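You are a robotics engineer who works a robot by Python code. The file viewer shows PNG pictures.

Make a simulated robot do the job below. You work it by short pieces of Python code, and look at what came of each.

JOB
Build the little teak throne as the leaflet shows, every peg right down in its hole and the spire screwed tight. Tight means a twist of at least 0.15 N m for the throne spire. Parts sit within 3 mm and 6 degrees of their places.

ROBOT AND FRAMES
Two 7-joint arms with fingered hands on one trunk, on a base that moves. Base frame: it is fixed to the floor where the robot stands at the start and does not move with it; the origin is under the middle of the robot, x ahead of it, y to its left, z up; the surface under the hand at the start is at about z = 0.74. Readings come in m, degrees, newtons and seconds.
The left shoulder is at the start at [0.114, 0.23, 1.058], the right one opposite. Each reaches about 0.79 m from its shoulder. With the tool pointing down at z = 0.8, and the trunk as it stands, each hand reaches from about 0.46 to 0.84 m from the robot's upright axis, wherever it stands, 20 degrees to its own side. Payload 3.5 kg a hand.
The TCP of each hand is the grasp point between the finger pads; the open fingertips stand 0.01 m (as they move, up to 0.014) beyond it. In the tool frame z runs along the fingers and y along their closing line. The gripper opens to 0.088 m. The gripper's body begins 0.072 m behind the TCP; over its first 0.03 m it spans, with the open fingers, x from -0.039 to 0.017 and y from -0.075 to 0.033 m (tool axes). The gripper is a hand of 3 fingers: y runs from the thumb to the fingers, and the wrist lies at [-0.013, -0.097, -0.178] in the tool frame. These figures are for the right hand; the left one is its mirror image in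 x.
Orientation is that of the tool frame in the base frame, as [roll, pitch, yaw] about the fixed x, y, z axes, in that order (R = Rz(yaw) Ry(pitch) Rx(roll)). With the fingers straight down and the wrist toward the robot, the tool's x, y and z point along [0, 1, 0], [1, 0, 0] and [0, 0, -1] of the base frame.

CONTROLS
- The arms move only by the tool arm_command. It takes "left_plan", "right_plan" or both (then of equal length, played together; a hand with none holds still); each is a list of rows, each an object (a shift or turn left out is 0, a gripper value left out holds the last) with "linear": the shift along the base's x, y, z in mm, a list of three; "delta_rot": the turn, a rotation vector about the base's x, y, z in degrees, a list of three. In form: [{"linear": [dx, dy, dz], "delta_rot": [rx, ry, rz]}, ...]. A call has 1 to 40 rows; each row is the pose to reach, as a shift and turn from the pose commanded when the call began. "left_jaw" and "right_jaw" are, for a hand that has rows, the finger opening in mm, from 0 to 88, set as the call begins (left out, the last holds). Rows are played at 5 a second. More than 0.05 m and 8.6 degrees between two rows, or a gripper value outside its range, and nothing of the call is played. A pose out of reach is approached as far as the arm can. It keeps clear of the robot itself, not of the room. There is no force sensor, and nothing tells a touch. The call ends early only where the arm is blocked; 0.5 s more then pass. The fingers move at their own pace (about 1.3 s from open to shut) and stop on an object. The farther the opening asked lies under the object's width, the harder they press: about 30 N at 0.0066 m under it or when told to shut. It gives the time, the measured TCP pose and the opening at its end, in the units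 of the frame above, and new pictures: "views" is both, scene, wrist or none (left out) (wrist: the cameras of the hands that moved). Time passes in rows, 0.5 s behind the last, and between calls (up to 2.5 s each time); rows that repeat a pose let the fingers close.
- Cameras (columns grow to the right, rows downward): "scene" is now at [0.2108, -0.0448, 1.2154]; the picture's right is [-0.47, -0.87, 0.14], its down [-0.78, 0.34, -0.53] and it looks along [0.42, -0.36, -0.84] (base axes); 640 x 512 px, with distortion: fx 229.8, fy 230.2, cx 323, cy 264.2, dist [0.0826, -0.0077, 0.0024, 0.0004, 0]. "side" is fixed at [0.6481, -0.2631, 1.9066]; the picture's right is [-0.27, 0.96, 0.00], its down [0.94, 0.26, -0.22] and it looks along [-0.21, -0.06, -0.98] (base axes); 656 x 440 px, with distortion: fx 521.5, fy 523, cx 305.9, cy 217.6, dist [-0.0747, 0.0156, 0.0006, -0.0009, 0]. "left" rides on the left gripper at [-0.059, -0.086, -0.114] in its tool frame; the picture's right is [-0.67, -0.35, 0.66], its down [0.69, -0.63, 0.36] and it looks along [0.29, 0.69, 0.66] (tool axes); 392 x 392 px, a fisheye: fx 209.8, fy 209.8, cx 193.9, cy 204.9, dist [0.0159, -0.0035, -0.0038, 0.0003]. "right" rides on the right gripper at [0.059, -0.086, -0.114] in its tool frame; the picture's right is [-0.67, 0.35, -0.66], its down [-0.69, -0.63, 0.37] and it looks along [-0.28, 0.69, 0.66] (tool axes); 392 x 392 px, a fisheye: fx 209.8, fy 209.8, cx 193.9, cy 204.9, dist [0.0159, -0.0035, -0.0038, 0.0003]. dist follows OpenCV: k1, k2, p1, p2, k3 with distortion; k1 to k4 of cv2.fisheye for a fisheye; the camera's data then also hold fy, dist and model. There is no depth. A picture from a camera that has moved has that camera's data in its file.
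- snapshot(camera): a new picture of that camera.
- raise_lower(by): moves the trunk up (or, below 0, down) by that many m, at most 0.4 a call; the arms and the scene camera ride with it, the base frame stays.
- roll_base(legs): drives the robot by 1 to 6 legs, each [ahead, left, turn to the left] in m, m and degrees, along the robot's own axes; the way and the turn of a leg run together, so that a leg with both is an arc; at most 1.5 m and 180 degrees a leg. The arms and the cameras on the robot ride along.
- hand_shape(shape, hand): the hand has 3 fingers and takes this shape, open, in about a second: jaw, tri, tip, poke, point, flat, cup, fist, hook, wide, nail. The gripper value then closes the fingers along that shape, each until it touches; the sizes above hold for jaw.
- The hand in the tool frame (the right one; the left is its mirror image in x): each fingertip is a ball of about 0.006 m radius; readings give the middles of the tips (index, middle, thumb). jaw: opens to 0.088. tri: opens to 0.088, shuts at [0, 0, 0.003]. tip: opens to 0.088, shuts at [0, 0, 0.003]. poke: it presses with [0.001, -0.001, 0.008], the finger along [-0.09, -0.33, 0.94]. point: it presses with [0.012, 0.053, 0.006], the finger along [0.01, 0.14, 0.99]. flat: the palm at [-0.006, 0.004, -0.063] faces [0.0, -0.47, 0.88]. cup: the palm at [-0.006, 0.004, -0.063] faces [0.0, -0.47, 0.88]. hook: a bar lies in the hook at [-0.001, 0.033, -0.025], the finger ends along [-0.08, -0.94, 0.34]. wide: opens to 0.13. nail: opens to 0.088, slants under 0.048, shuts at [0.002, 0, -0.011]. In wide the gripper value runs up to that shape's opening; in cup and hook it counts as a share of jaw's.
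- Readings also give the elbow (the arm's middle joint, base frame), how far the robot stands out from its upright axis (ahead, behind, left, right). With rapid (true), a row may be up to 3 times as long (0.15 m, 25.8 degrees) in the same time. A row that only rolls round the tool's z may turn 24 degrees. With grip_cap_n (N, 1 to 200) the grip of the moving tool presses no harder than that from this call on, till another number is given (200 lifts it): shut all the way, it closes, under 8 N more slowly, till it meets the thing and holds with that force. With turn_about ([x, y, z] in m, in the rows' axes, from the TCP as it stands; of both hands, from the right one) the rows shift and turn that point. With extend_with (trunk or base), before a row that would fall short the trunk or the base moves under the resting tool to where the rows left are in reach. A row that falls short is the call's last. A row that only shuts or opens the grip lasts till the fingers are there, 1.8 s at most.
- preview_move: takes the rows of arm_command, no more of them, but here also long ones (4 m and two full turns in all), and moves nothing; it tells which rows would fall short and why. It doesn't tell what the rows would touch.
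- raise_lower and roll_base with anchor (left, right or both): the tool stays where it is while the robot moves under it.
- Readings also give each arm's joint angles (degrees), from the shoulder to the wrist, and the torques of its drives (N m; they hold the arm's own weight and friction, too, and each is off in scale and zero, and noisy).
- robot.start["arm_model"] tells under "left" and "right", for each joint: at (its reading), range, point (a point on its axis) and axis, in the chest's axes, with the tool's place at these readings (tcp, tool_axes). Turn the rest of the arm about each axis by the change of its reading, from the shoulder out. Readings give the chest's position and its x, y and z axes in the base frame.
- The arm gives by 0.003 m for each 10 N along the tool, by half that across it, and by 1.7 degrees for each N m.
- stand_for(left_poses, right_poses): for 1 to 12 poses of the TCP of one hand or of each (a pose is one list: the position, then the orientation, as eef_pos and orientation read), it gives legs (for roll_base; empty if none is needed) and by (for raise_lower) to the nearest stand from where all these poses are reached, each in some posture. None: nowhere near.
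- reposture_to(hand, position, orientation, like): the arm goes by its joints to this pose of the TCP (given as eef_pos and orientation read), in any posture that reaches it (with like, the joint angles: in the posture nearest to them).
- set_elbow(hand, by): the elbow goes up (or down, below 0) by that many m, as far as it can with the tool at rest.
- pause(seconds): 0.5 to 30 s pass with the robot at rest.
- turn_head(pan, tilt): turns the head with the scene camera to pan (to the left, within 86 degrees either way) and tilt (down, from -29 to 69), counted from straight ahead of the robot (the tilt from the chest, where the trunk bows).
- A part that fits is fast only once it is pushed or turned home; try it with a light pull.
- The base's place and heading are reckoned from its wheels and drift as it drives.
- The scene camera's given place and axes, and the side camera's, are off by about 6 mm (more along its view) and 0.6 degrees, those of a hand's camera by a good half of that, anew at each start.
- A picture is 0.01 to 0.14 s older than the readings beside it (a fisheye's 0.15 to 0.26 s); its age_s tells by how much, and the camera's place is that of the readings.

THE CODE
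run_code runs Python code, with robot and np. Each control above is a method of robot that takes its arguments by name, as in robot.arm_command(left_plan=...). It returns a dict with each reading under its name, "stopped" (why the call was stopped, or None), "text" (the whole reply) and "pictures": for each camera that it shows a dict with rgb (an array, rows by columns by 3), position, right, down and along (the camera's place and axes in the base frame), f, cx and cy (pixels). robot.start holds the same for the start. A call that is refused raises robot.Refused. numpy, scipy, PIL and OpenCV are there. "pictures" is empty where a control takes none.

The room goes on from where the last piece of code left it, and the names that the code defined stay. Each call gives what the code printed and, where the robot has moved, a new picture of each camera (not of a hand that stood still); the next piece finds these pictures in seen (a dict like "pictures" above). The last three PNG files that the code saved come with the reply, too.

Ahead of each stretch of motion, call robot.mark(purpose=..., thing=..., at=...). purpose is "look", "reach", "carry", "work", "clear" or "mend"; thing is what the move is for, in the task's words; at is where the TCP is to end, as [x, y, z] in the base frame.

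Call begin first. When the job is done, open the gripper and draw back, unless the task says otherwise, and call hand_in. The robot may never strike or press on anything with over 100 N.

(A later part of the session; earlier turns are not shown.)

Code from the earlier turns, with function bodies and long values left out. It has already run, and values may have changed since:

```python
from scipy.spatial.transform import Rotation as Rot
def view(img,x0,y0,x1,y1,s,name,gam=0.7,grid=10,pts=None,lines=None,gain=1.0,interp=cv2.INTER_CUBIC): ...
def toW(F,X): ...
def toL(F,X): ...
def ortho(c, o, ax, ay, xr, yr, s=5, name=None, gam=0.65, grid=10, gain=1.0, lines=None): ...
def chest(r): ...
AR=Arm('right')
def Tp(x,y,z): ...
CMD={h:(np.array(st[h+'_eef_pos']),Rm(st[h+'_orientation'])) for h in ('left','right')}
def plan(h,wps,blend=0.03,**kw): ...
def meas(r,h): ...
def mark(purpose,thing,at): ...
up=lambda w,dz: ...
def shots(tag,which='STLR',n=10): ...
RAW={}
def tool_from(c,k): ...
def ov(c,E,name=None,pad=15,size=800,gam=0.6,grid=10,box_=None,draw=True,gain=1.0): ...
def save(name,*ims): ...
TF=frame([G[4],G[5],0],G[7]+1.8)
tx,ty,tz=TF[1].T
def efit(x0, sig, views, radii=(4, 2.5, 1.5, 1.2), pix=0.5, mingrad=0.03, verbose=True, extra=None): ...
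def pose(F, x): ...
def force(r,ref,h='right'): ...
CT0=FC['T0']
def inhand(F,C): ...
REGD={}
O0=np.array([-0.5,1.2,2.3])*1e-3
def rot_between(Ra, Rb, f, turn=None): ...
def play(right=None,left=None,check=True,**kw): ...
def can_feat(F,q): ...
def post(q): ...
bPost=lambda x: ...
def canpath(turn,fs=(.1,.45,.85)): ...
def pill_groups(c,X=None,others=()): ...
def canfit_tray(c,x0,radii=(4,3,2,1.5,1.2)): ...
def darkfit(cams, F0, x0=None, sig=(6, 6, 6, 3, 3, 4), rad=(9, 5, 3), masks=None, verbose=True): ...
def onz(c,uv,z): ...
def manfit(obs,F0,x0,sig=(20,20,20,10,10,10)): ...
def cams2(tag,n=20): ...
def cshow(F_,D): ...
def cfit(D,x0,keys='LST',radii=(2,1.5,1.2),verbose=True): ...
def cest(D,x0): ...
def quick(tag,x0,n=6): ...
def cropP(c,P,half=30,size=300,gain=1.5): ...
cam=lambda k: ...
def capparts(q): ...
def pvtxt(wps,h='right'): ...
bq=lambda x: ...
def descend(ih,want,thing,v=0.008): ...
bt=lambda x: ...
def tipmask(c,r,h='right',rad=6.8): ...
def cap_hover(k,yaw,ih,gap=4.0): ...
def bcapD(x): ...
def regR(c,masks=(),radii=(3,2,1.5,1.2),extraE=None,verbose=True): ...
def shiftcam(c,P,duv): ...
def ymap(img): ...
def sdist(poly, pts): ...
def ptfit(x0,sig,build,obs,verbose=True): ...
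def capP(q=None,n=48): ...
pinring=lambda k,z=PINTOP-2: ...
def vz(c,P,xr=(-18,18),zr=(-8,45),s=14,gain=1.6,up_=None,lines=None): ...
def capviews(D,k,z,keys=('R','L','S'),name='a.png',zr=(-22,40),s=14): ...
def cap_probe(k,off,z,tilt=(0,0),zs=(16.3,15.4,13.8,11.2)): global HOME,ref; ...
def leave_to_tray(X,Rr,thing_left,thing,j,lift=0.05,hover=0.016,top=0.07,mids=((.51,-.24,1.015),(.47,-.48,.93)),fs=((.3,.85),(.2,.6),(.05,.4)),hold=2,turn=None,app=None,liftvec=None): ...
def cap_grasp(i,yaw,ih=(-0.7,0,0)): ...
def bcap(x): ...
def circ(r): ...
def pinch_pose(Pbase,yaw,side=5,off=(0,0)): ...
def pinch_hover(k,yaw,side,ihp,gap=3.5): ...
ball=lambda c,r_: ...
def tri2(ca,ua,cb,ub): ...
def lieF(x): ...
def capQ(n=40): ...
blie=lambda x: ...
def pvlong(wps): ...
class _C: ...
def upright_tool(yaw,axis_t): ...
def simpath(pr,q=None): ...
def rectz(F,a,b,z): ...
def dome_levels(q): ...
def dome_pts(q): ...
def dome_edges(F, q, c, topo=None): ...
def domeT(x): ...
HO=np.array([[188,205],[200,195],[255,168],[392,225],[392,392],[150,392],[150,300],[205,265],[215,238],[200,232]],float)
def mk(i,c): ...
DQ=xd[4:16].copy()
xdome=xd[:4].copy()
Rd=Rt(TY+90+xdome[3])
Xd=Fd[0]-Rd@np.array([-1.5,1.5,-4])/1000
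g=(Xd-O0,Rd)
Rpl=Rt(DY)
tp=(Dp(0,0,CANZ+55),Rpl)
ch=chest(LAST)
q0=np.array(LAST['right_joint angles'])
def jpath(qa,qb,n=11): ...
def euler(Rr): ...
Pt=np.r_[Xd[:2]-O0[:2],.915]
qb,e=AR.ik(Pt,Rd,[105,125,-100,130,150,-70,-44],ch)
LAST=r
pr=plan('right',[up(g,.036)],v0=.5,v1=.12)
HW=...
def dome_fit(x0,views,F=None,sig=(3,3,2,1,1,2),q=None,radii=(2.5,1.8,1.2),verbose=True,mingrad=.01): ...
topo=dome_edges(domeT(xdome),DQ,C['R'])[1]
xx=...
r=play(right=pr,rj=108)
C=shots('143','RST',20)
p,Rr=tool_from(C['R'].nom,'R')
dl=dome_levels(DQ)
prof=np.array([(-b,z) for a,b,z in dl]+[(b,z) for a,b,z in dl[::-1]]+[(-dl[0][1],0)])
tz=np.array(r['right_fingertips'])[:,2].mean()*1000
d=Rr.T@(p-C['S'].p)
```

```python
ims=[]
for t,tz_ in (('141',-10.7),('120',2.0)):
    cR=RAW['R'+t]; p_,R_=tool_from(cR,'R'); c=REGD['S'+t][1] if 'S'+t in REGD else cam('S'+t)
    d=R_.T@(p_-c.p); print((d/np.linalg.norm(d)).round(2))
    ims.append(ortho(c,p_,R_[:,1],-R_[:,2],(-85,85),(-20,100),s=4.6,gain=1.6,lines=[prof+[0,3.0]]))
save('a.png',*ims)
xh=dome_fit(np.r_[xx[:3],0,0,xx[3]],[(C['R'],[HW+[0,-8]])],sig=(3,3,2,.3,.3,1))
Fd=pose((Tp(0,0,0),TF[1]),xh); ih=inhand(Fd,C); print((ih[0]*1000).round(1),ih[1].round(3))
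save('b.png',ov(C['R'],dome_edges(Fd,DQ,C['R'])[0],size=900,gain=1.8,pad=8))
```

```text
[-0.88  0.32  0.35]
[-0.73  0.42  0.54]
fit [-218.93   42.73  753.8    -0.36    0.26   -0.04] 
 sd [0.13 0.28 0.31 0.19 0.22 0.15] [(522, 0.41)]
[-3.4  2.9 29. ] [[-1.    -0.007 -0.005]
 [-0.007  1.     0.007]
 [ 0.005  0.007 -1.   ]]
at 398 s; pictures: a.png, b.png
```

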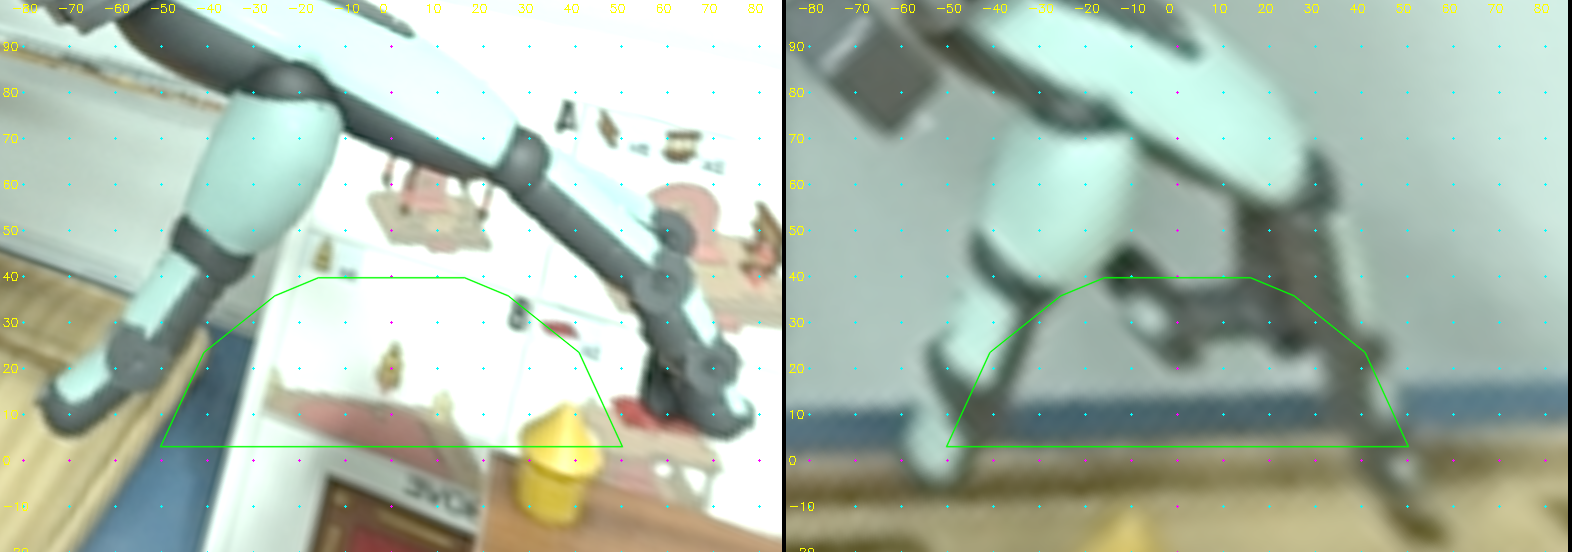

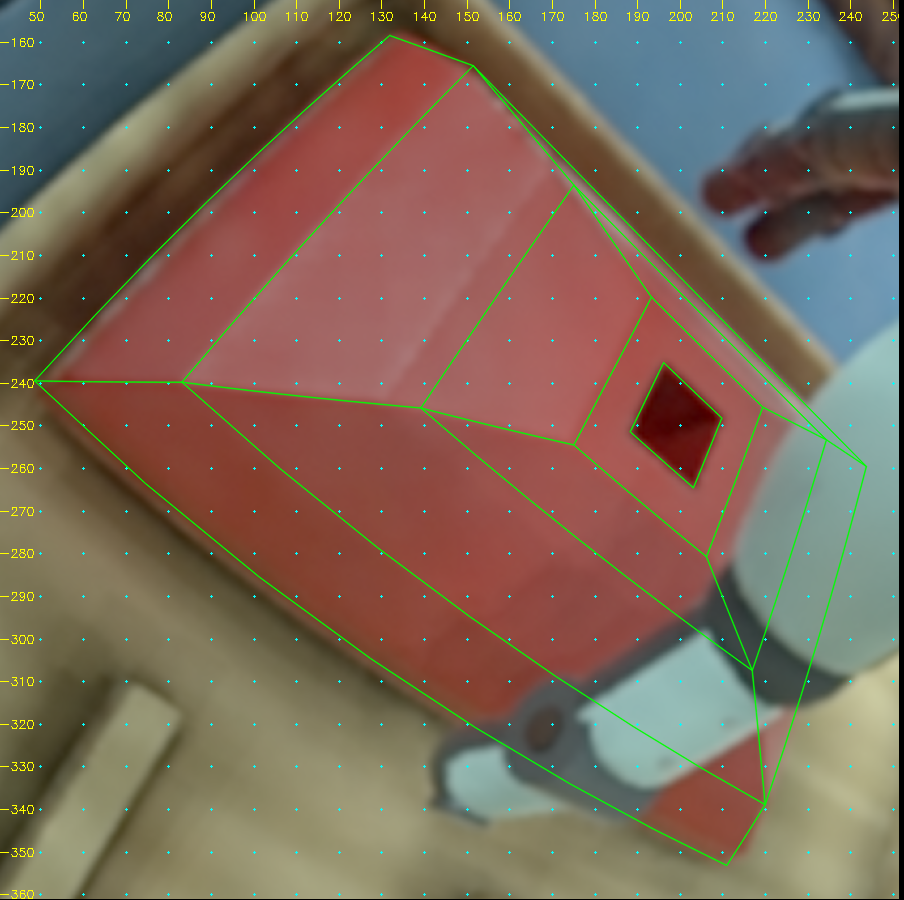

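```python
c0=CMD['right']; d=c0[1]@((np.array([-3.4,2.9,29.0])-[-1.5,2.8,-0.3])/1000); w=(c0[0]+d,c0[1]); mark('reach','red dome',w[0]+O0); ref=LAST
r=play(right=plan('right',[w],v=.008,v1=.1),rj=113); print(force(r,ref),(np.array(r['right_fingertips'])*1000).round(1).tolist())
C=shots('144','RS',15)
xh=dome_fit(xh,[(C['R'],[HW+[0,-8]])],sig=(3,3,2,.3,.3,1))
Fd=pose((Tp(0,0,0),TF[1]),xh); ih=inhand(Fd,C); print((ih[0]*1000).round(1))
save('b.png',ov(C['R'],dome_edges(Fd,DQ,C['R'])[0],box_=(50,100,310,360),size=900,gain=2),view(C['S'].img,345,235,440,330,7,None,gam=.6,gain=1.8))
```

```text
t=399.6 right pos [ 0.3381 -0.3552  0.7548] err [-1.6  0.3  1.1] rot [-0.1   0.03  0.09] w 112.9 tq [3.21, 3.18, 4.21, 0.12, 0.03, 0.15, 0.01] stop None
[ 0.07  0.29 -1.22 -0.   -0.03 -0.01] [[5.4, 62.0, -6.2], [-9.0, 61.8, -4.3], [-0.2, -62.3, -5.7]]
fit [-220.03   41.2   754.01   -0.68    0.26   -0.2 ] 
 sd [0.12 0.3  0.25 0.2  0.2  0.15] [(417, 0.38)]
[-1.5  1.9  0.9]
at 400 s; pictures: scene, right, side, b.png
```

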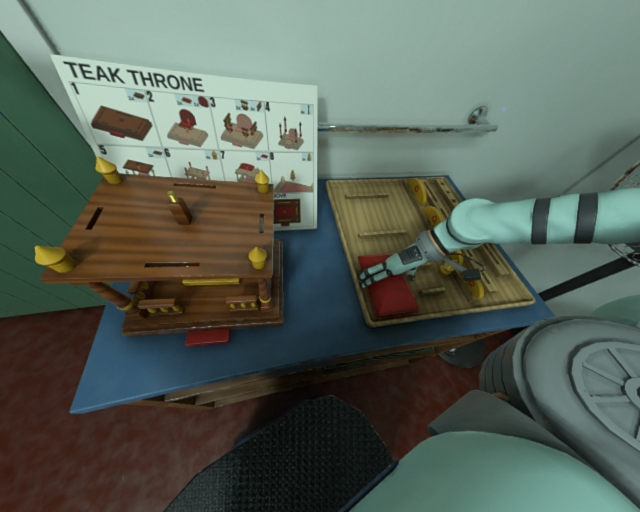

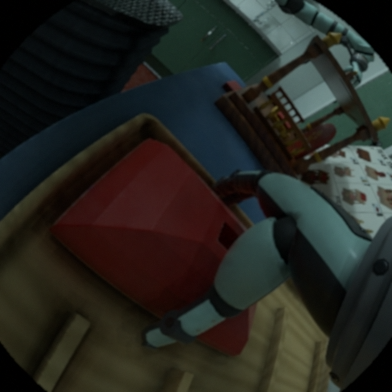

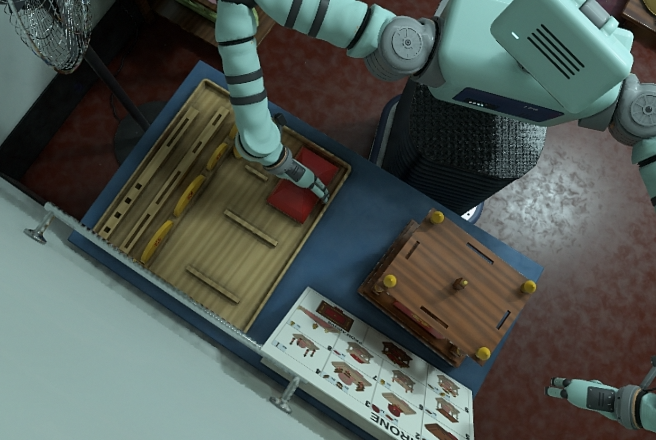

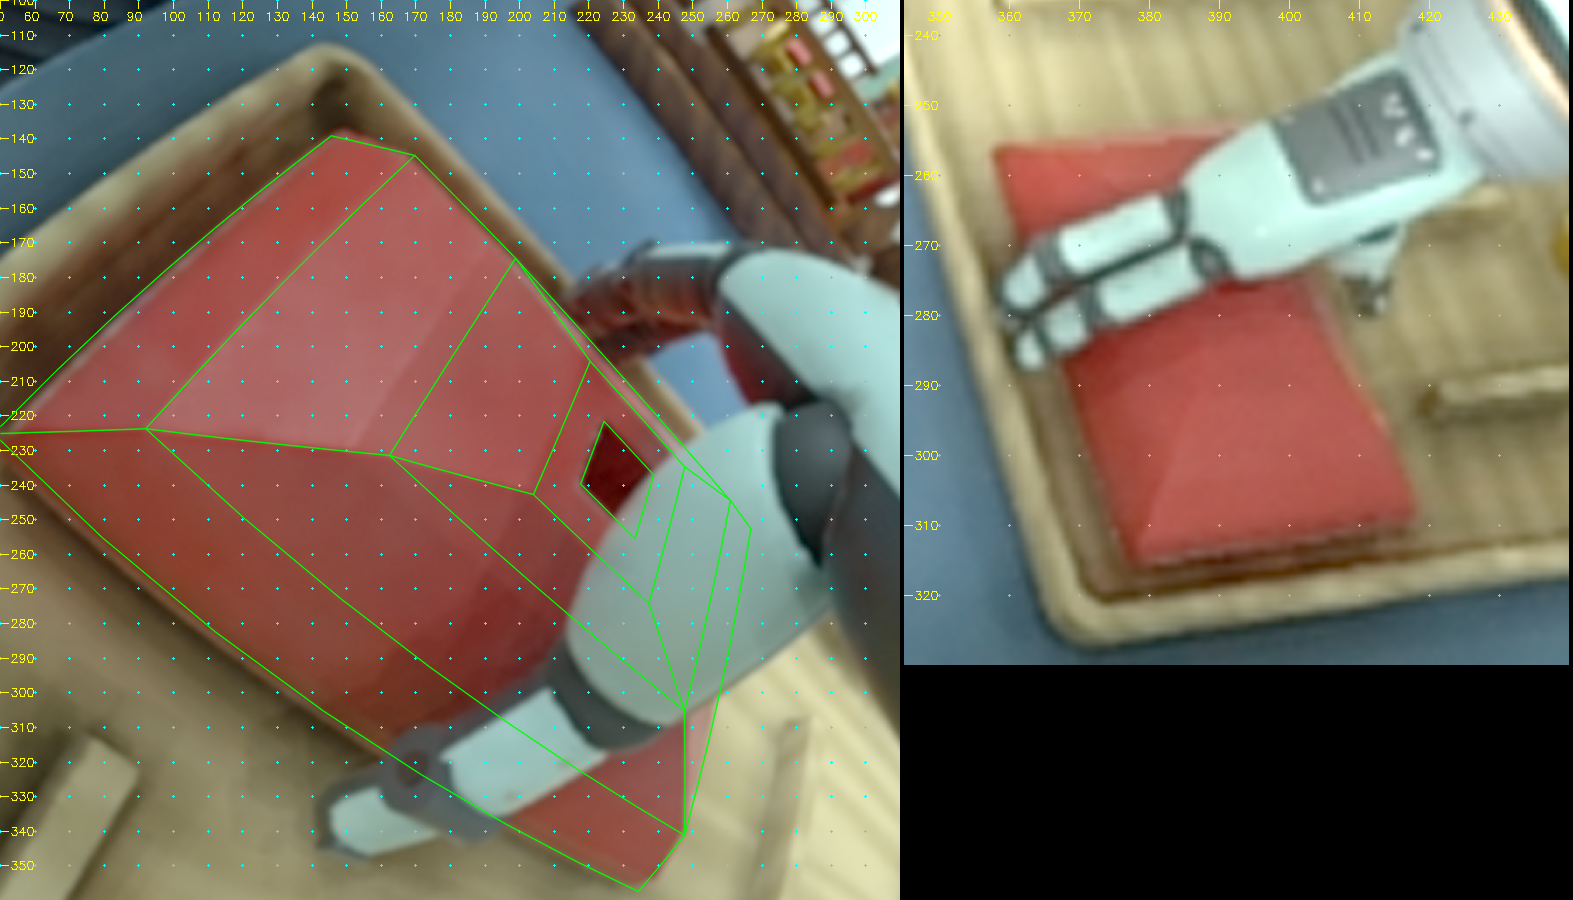

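```python
c0=CMD['right']; mark('reach','red dome',meas(LAST,'right')[0]); ref=LAST
r=play(right=[up(c0,-.001)]+[up(c0,-.0015)]*3,rj=0,grip_cap_n=15); print(force(r,ref),(np.array(r['right_fingertips'])*1000).round(1).tolist())
C=shots('145','RS',15)
xh2=dome_fit(xh,[(C['R'],[HW+[0,-8]])],sig=(3,3,2,1,1,1))
Fd=pose((Tp(0,0,0),TF[1]),xh2); ih=inhand(Fd,C); print((ih[0]*1000).round(1))
save('b.png',ov(C['R'],dome_edges(Fd,DQ,C['R'])[0],box_=(50,100,310,360),size=900,gain=2),view(C['S'].img,345,235,440,330,7,None,gam=.6,gain=1.8))
```

```text
t=400.9 right pos [ 0.3409 -0.3543  0.7524] err [1.2 1.2 0.2] rot [ 0.   -0.    0.09] w 95.6 tq [2.96, 2.8, 3.23, -0.8, -0.24, 0.0, -0.05] stop None
[ 1.13 -1.62 -4.07  0.22  0.23  0.17] [[4.8, 53.9, -0.2], [-9.6, 52.6, 0.7], [-0.2, -55.9, -1.4]]
fit [-218.15   40.22  755.52   -1.01    0.15   -0.27] 
 sd [0.12 0.3  0.26 0.26 0.26 0.16] [(442, 0.34)]
[-1.3 -0.4 -2.3]
at 401 s; pictures: scene, right, side, b.png
```

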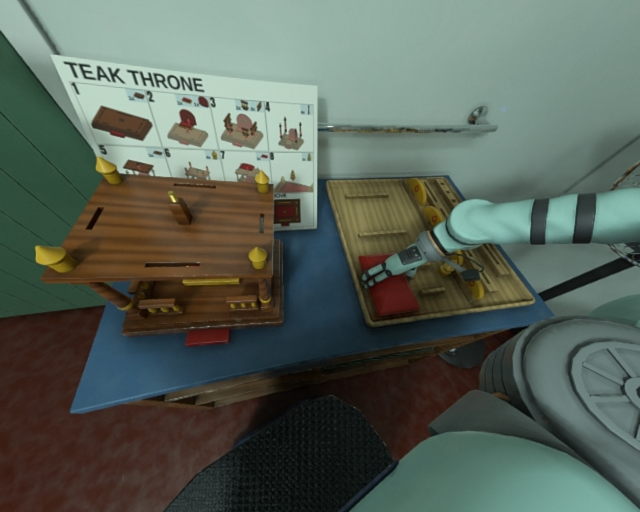

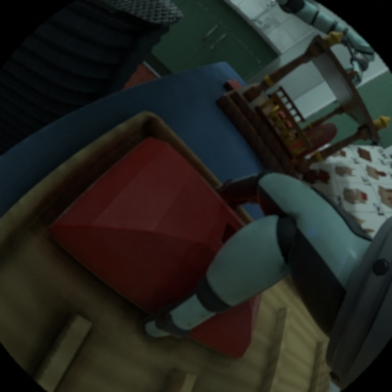

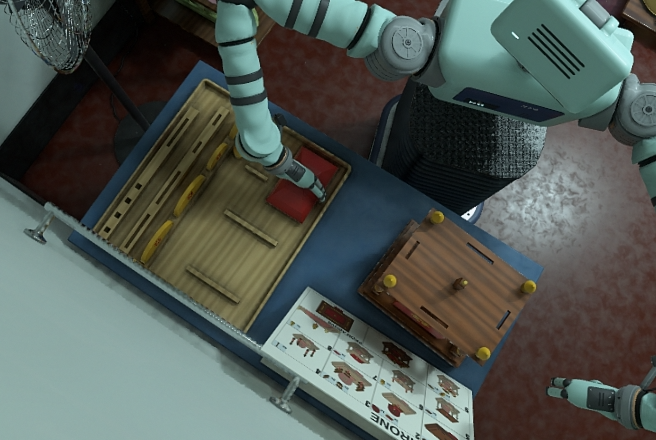

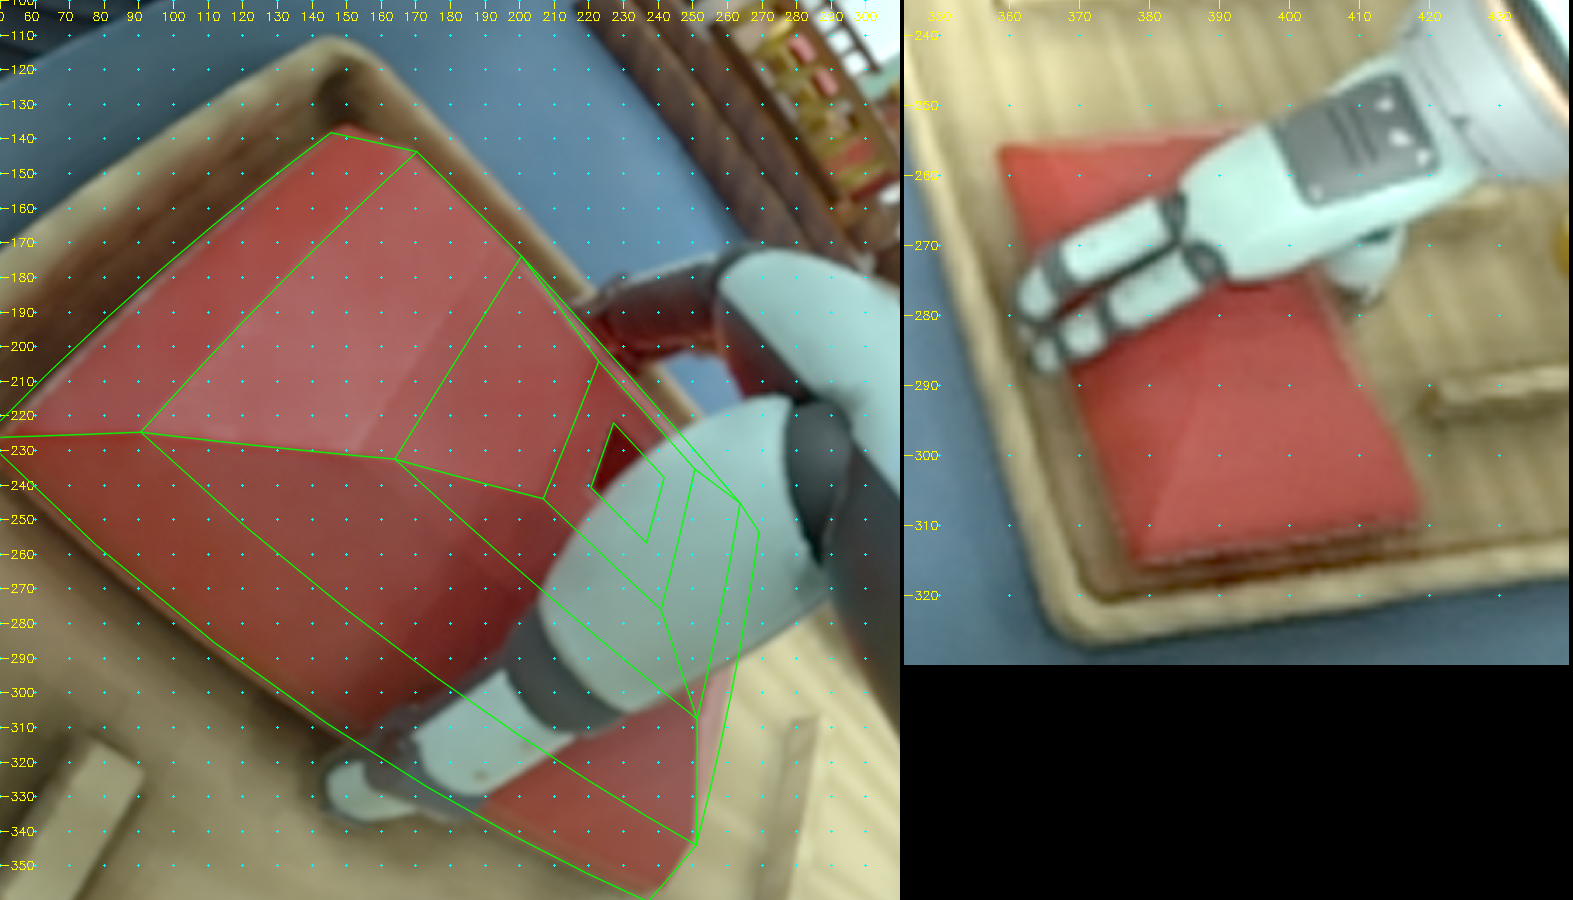

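```python
c0=CMD['right']; mark('carry','red dome',c0[0]+[0,0,.012])
r=play(right=[(c0[0]+tx*a/1000+[0,0,z/1000],c0[1]) for a,z in ((0,2),(.5,5),(1.5,9),(2.5,12))]); print(force(r,ref),(np.array(r['right_fingertips'])*1000).round(1).tolist())
C=shots('146','RS',15)
xh3=dome_fit(xh2+[2.5,0,11,0,0,0],[(C['R'],[HW+[-4,-10]])],sig=(3,3,4,3,3,2),radii=(5,3,2,1.2))
Fd=pose((Tp(0,0,0),TF[1]),xh3); ih=inhand(Fd,C); print((ih[0]*1000).round(1),ih[1].round(3))
save('b.png',ov(C['R'],dome_edges(Fd,DQ,C['R'])[0],box_=(30,100,310,380),size=900,gain=2),view(C['S'].img,345,235,440,330,7,None,gam=.6,gain=1.8))
```

```text
t=402.2 right pos [ 0.3425 -0.3569  0.7652] err [ 0.5 -0.7  1. ] rot [-0.1   0.03  0.09] w 93.1 tq [4.1, 3.68, 4.89, 0.41, 0.22, 0.1, 0.06] stop None
[-0.8  -0.19  4.43 -0.08  0.01 -0.01] [[5.2, 52.3, 1.3], [-10.4, 52.7, 2.0], [0.1, -54.3, -1.1]]
fit [-214.35   38.73  763.83   -4.61    5.88    0.55] 
 sd [0.12 0.36 0.35 0.29 0.35 0.19] [(312, 0.23)]
[-2.6 -0.2  0.7] [[-0.995  0.008 -0.103]
 [ 0.     0.997  0.078]
 [ 0.103  0.077 -0.992]]
at 402 s; pictures: scene, right, side, b.png
```

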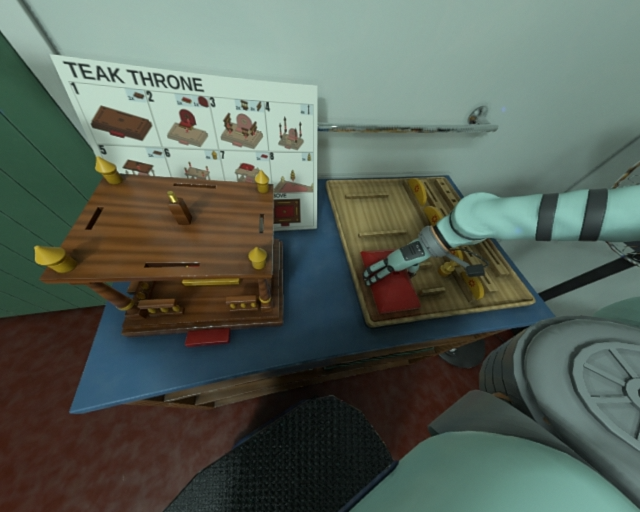

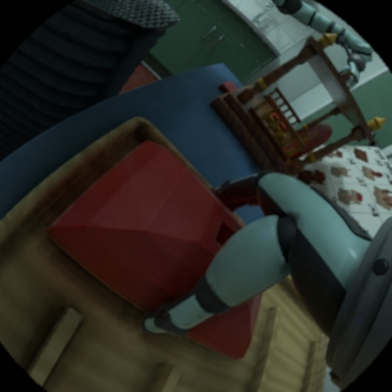

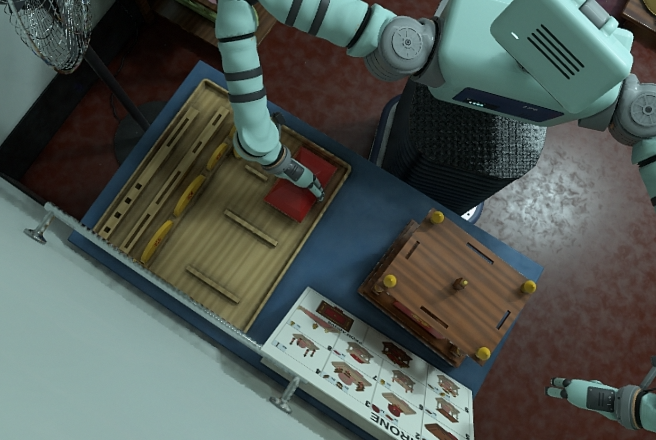

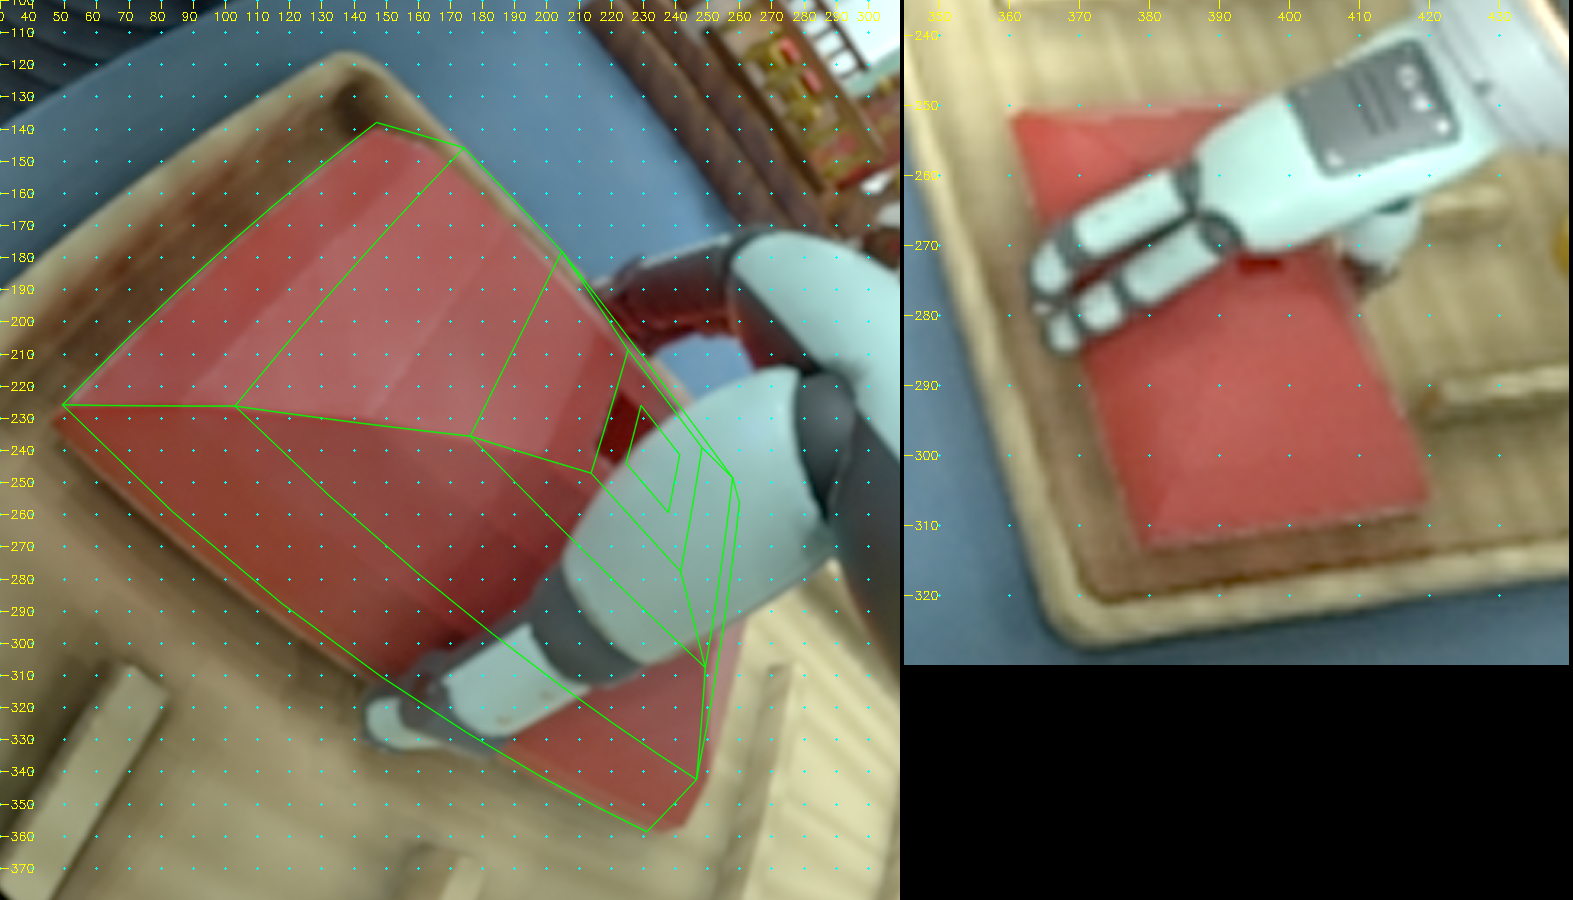

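```python
cs=[(cam('R142'),[HW]),(cam('R143'),[HW+[0,-6]]),(cam('R144'),[HW+[0,-8]]),(cam('R129'),[HO]),(cam('R132'),[HO]),(cam('R2'),[HO]),(Tm0:=CT0.copy(),[]),(REGD['S141'][1],[])]
Tm0.img=RAW['T141'].img
q0_=DQ.copy(); q0_[[0,1]]=[78,49.8]; q0_[5:8]=[39,26,31.5]; q0_[2:5]=[62,40.5,20]
x0=np.r_[-219.5,42,754,0.2,q0_,np.zeros(3*(len(cs)-1))]
def mk(i,c):
    topo=dome_edges(domeT(x0),q0_,c)[1]
    def fn(x):
        F=domeT(x[:4])
        if i>0: F=(F[0]+x[16+3*(i-1):19+3*(i-1)]/1000,F[1])
        return c,dome_edges(F,x[4:16],c,topo)[0]
    return fn
fns=[mk(i,c) for i,(c,_) in enumerate(cs)]
xd2=efit(x0,np.r_[3,3,1.5,2,2,2,4,4,5,4,4,4,3,3,3,1,[1.5]*(3*(len(cs)-1))],[(f,m) for f,(c,m) in zip(fns,cs)],radii=(3,2,1.5,1.2),mingrad=.005)
save('a.png',*[ov(*fns[i](xd2),size=780,gain=2,pad=5,grid=0) for i in (1,2)])
```

```text
fit [-219.53   40.99  754.68    0.2    78.47   51.7    62.2    40.24   19.53   39.81   27.07   30.33   15.52   15.66   36.19    7.2     0.88    1.28    0.36   -0.47    0.54    0.19   -0.49    0.6
    0.71   -0.57   -0.06   -0.77   -1.26   -1.05   -0.44   -0.64    1.15   -0.31   -0.41   -0.16    0.49] 
 sd [0.19 0.23 0.66 0.08 0.2  0.19 0.22 0.19 0.31 0.28 0.19 0.29 0.27 0.15 0.27 0.06 0.23 0.21 0.49 0.22 0.22 0.5  0.72 0.85 0.55 0.6  1.08 0.57 0.39 0.66 0.58 0.58 0.31 1.39 0.4  0.9  1.03] [(613, 0.33), (680, 0.21), (618, 0.26), (315, 0.37), (241, 0.35), (254, 0.33), (400, 0.26), (337, 0.33)]
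at 402 s; pictures: a.png
```

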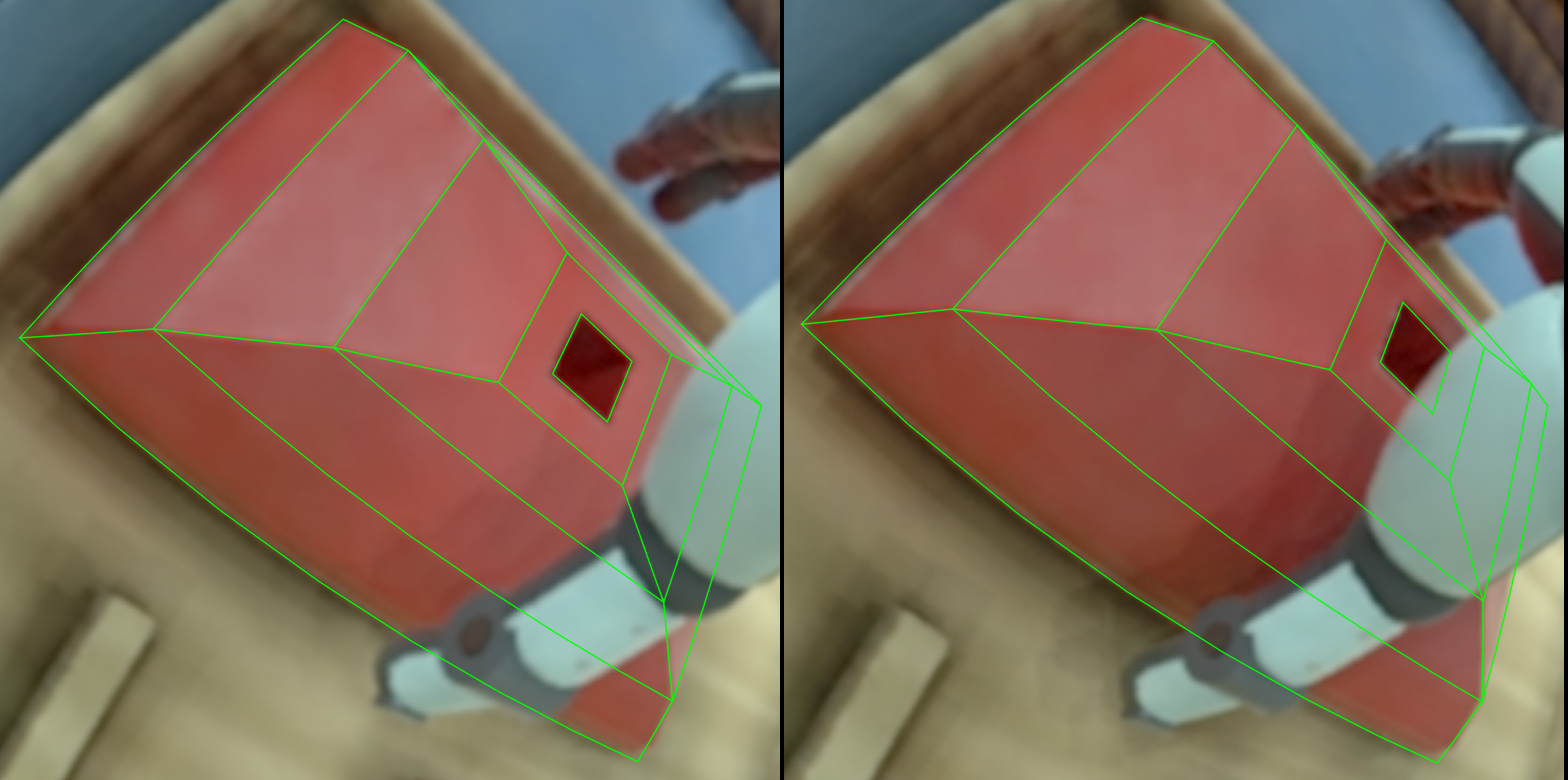

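```python
def dome_levels(q): return [(q[0],q[1],0),(q[0],q[1],q[12]),(q[2],q[3],q[4]),(q[5],q[6],q[7]),(q[8],q[9],q[10])]
def dome_edges(F,q,c,topo=None):
    Lv=dome_levels(q); n=len(Lv)-1; sg=[(1,1),(-1,1),(-1,-1),(1,-1)]
    V=np.array([[[s[0]*a,s[1]*b,z] for s in sg] for a,b,z in Lv])
    if topo is None:
        cl=toL(F,c.p)*1000; vis=np.zeros((n,4),bool)
        for l in range(n):
            for i in range(4):
                nn=np.cross(V[l,(i+1)%4]-V[l,i],V[l+1,i]-V[l,i]); vis[l,i]=nn@(cl-V[l,i])>0
        top=cl[2]>Lv[n][2]; topo=[]
        for i in range(4):
            j=(i+1)%4
            if vis[0,i]: topo.append(((0,i),(0,j)))
            elif vis[1,i]: topo.append(((1,i),(1,j)))
            for l in range(2,n):
                if vis[l-1,i] or vis[l,i]: topo.append(((l,i),(l,j)))
            if vis[n-1,i] or top: topo.append(((n,i),(n,j)))
            for l in range(1,n):
                if vis[l,i] or vis[l,(i-1)%4]: topo.append(((l,i),(l+1,i)))
    return [toW(F,np.array([V[a],V[b]])/1000) for a,b in topo]+[rectz(F,q[11],q[11],q[10])],topo
q0_=np.r_[xd2[4:16],3.0]; q0_[[0,1]]=[77,49.5]; q0_[[4,7,10]]+=1.5
x0=np.r_[xd2[:4]-[0,0,1.5,0],q0_,xd2[16:]]
def mk(i,c):
    topo=dome_edges(domeT(x0),q0_,c)[1]
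    def fn(x):
        F=domeT(x[:4])
        if i>0: F=(F[0]+x[17+3*(i-1):20+3*(i-1)]/1000,F[1])
        return c,dome_edges(F,x[4:17],c,topo)[0]
    return fn
fns=[mk(i,c) for i,(c,_) in enumerate(cs)]
xd3=efit(x0,np.r_[3,3,1.5,2,2,2,4,4,5,4,4,4,3,3,3,1,2,[1.5]*(3*(len(cs)-1))],[(f,m) for f,(c,m) in zip(fns,cs)],radii=(2,1.5,1.2),mingrad=.005)
DQ=xd3[4:17].copy()
HG=np.array([[135,320],[160,298],[195,275],[215,238],[262,210],[215,198],[212,186],[232,170],[270,165],[392,225],[392,392],[262,392],[255,300],[190,338],[140,342]],float)
def dome_ih(t,x0,sig=(2,2,2,1.5,1.5,1),radii=(3,2,1.5,1.2),mask=None):
    c=cam('R'+t); Ft=tool_from(RAW['R'+t],'R'); Fh=(Ft[0],Ft[1]@np.diag([-1,1,-1.]))
    x=dome_fit(x0,[(c,[HG if mask is None else mask])],F=Fh,sig=sig,radii=radii,mingrad=.005,verbose=False); print(t,'in hand (x,y,z up)',x.round(2)); return x,c,pose(Fh,x)
xi,c,F_=dome_ih('144',[1.5,1.9,-2,0,0,0],mask=HW+[0,-8]); xi,c,F_=dome_ih('145',xi+[0,-1.5,2.5,0,0,0]); xi,c,F_=dome_ih('146',xi+[0,0,-3,0,0,0])
save('a.png',ov(*fns[1](xd3),size=780,gain=2,pad=5,grid=0),ov(c,dome_edges(F_,DQ,c)[0],size=780,gain=2,pad=5,grid=0))
```

```text
fit [-219.68   40.81  752.93    0.18   77.95   49.86   61.98   40.22   21.64   39.76   27.07   32.6    15.48   15.64   38.44    7.17    4.74    0.86    1.31    0.09   -0.35    0.74   -0.32    0.39
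    1.29    0.06   -0.54   -0.11   -1.32   -1.42   -1.25   -0.73   -0.47    1.21   -0.65   -0.27    0.54    0.58] 
 sd [0.2  0.23 0.69 0.08 0.22 0.23 0.22 0.19 0.44 0.27 0.19 0.43 0.27 0.15 0.4  0.06 0.57 0.24 0.23 0.5  0.23 0.23 0.51 0.76 0.88 0.58 0.61 1.09 0.58 0.37 0.64 0.59 0.58 0.31 1.39 0.4  0.89 1.03] [(691, 0.35), (672, 0.21), (614, 0.25), (311, 0.32), (235, 0.36), (257, 0.31), (405, 0.25), (334, 0.24)]
144 in hand (x,y,z up) [ 0.79  0.29 -0.86 -0.23 -0.4  -0.59]
145 in hand (x,y,z up) [ 1.25  0.39  0.58  0.14  0.03 -0.09]
146 in hand (x,y,z up) [ 1.05  0.27 -1.03  0.36 -2.77 -0.44]
at 402 s; pictures: a.png
```

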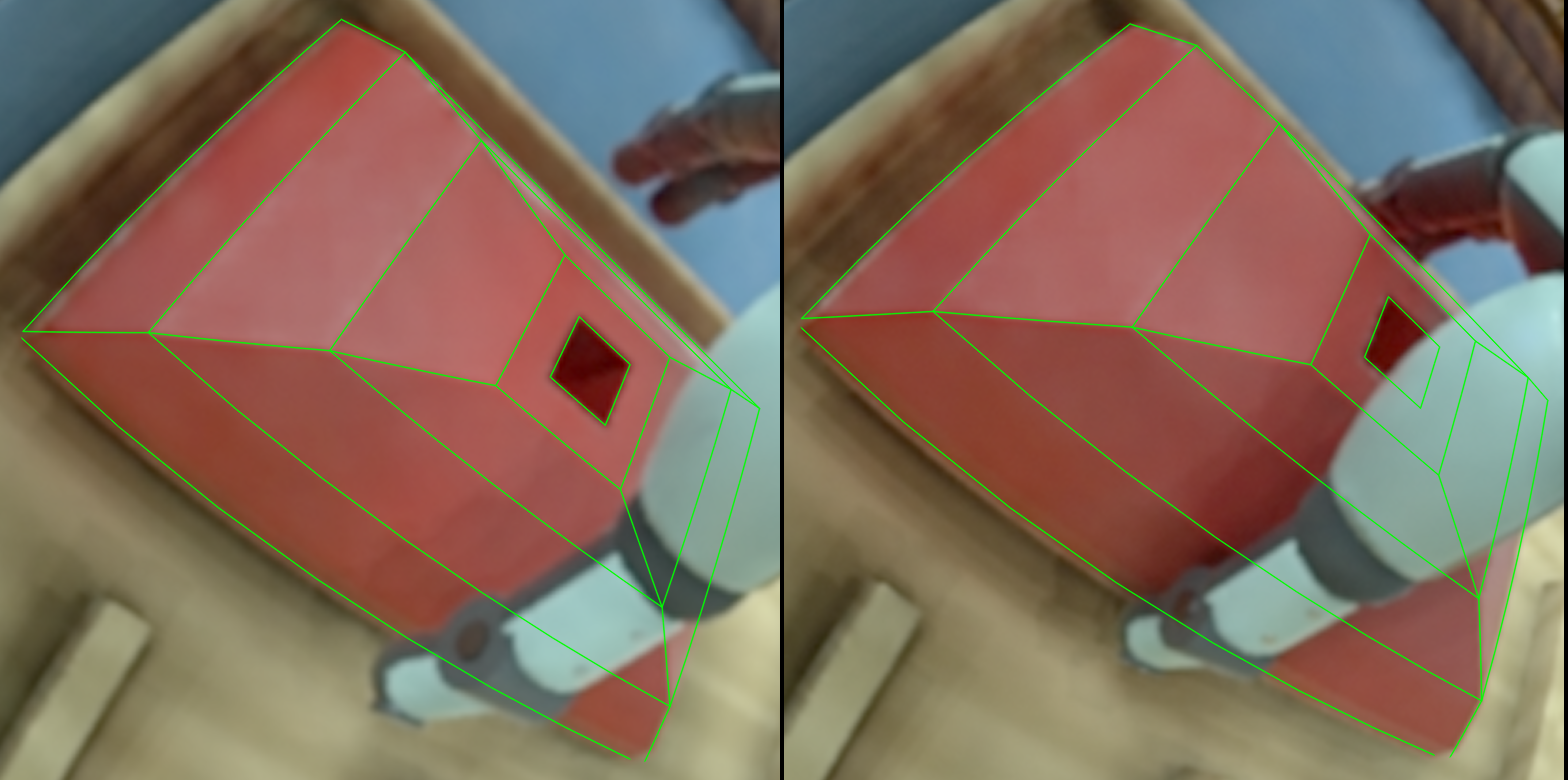

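```python
c0=CMD['right']; mark('carry','red dome',c0[0]+[0,0,.015])
r=play(right=[(c0[0]+tx*a/1000+[0,0,z/1000],c0[1]) for a,z in ((.5,3),(1.5,8),(2.5,13),(3,15))]); print((np.array(r['right_fingertips'])*1000).round(1).tolist())
C=shots('147','RS',15)
xi,c,F_=dome_ih('147',xi)
save('a.png',ov(c,dome_edges(F_,DQ,c)[0],size=780,gain=2,pad=5,grid=0),view(C['S'].img,345,225,440,320,8,None,gam=.6,gain=1.8))
```

```text
t=403.2 right pos [ 0.3453 -0.3569  0.7782] err [ 0.4  0.2 -1. ] rot [-0.1   0.03  0.09] w 91.8 tq [3.68, 2.68, 4.83, 0.0, 0.21, 0.22, 0.01] stop None
[[5.2, 52.3, 1.3], [-10.3, 51.3, 2.3], [0.1, -54.3, -1.1]]
147 in hand (x,y,z up) [ 1.81 -1.26 -1.63 -0.71 -5.03 -0.11]
at 403 s; pictures: scene, right, side, a.png
```

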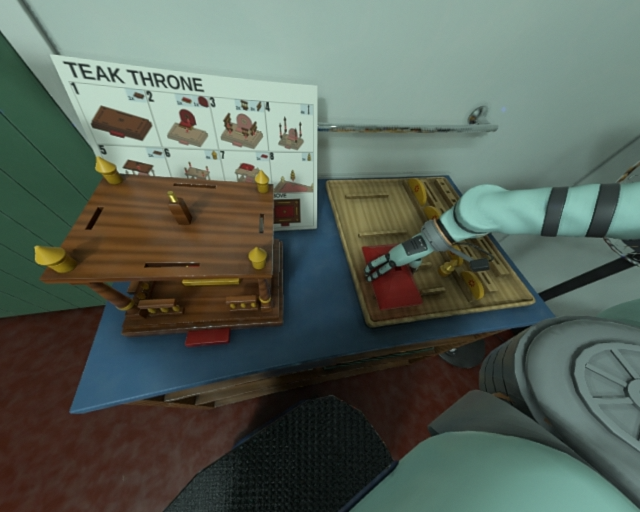

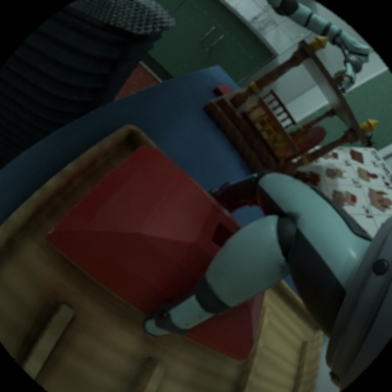

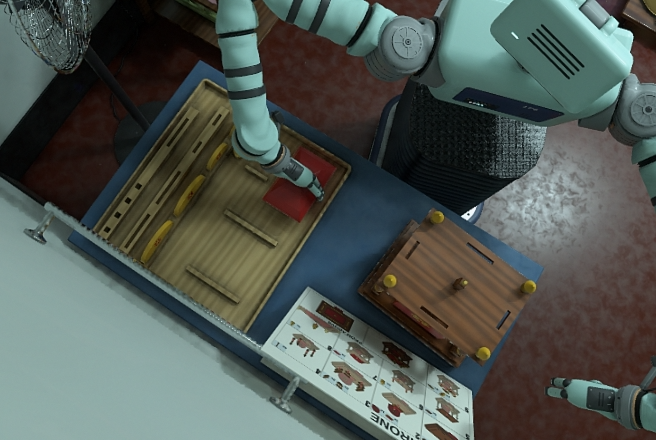

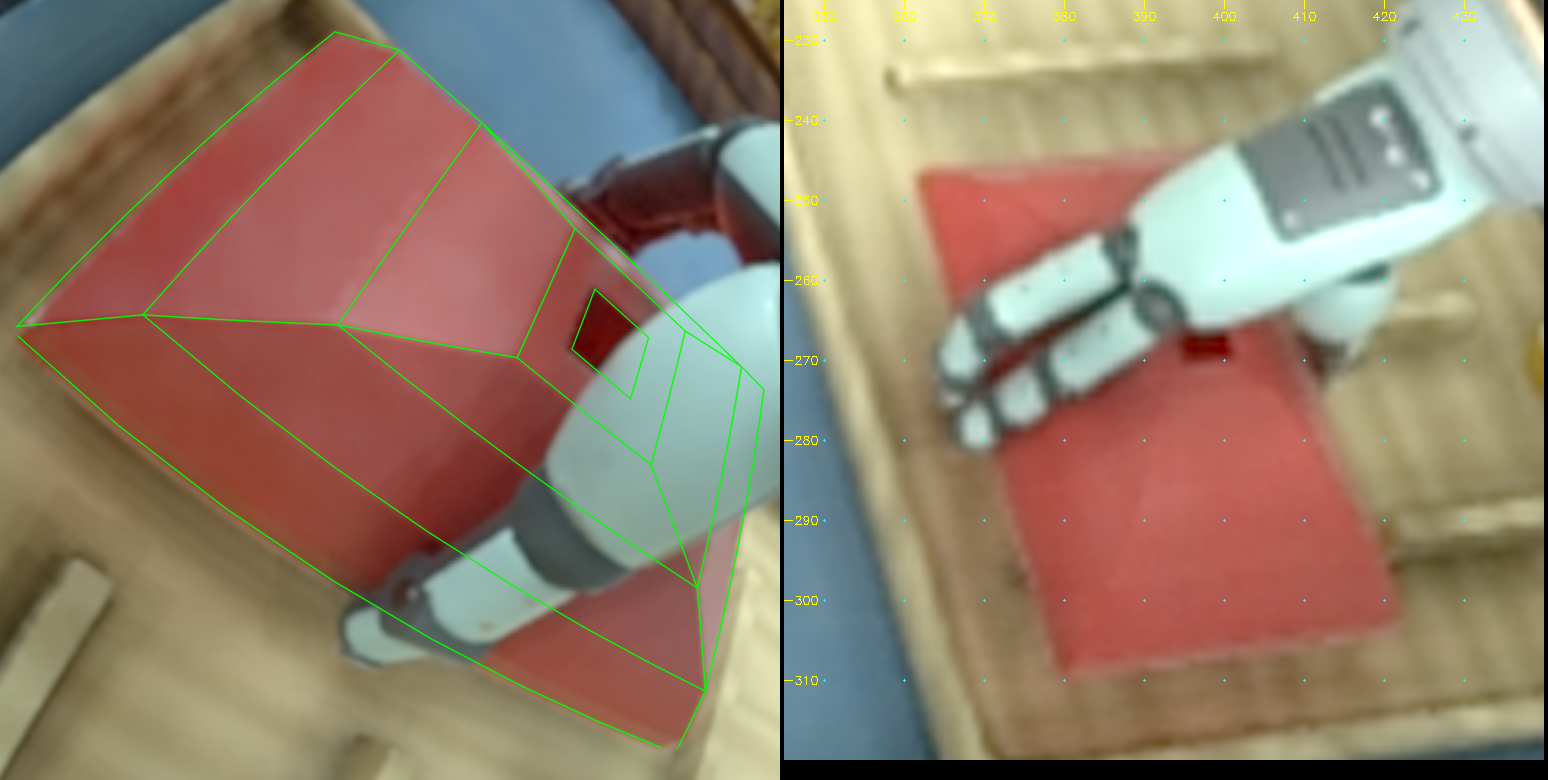

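```python
r=robot.pause(seconds=1.5); LAST=r; print((np.array(r['right_fingertips'])*1000).round(1).tolist(),r['right_gripper_width'])
C=shots('148','RS',15)
xi,c,F_=dome_ih('148',xi)
save('a.png',ov(c,dome_edges(F_,DQ,c)[0],size=780,gain=2,pad=5,grid=0),view(C['S'].img,345,225,440,320,8,None,gam=.6,gain=1.8))
```

```text
[[4.5, 53.5, 1.1], [-8.5, 52.8, 1.9], [0.5, -52.8, 0.0]] 0.0831
148 in hand (x,y,z up) [ 0.96  0.97 -2.34  0.66 -5.15 -0.52]
at 405 s; pictures: scene, right, side, a.png
```

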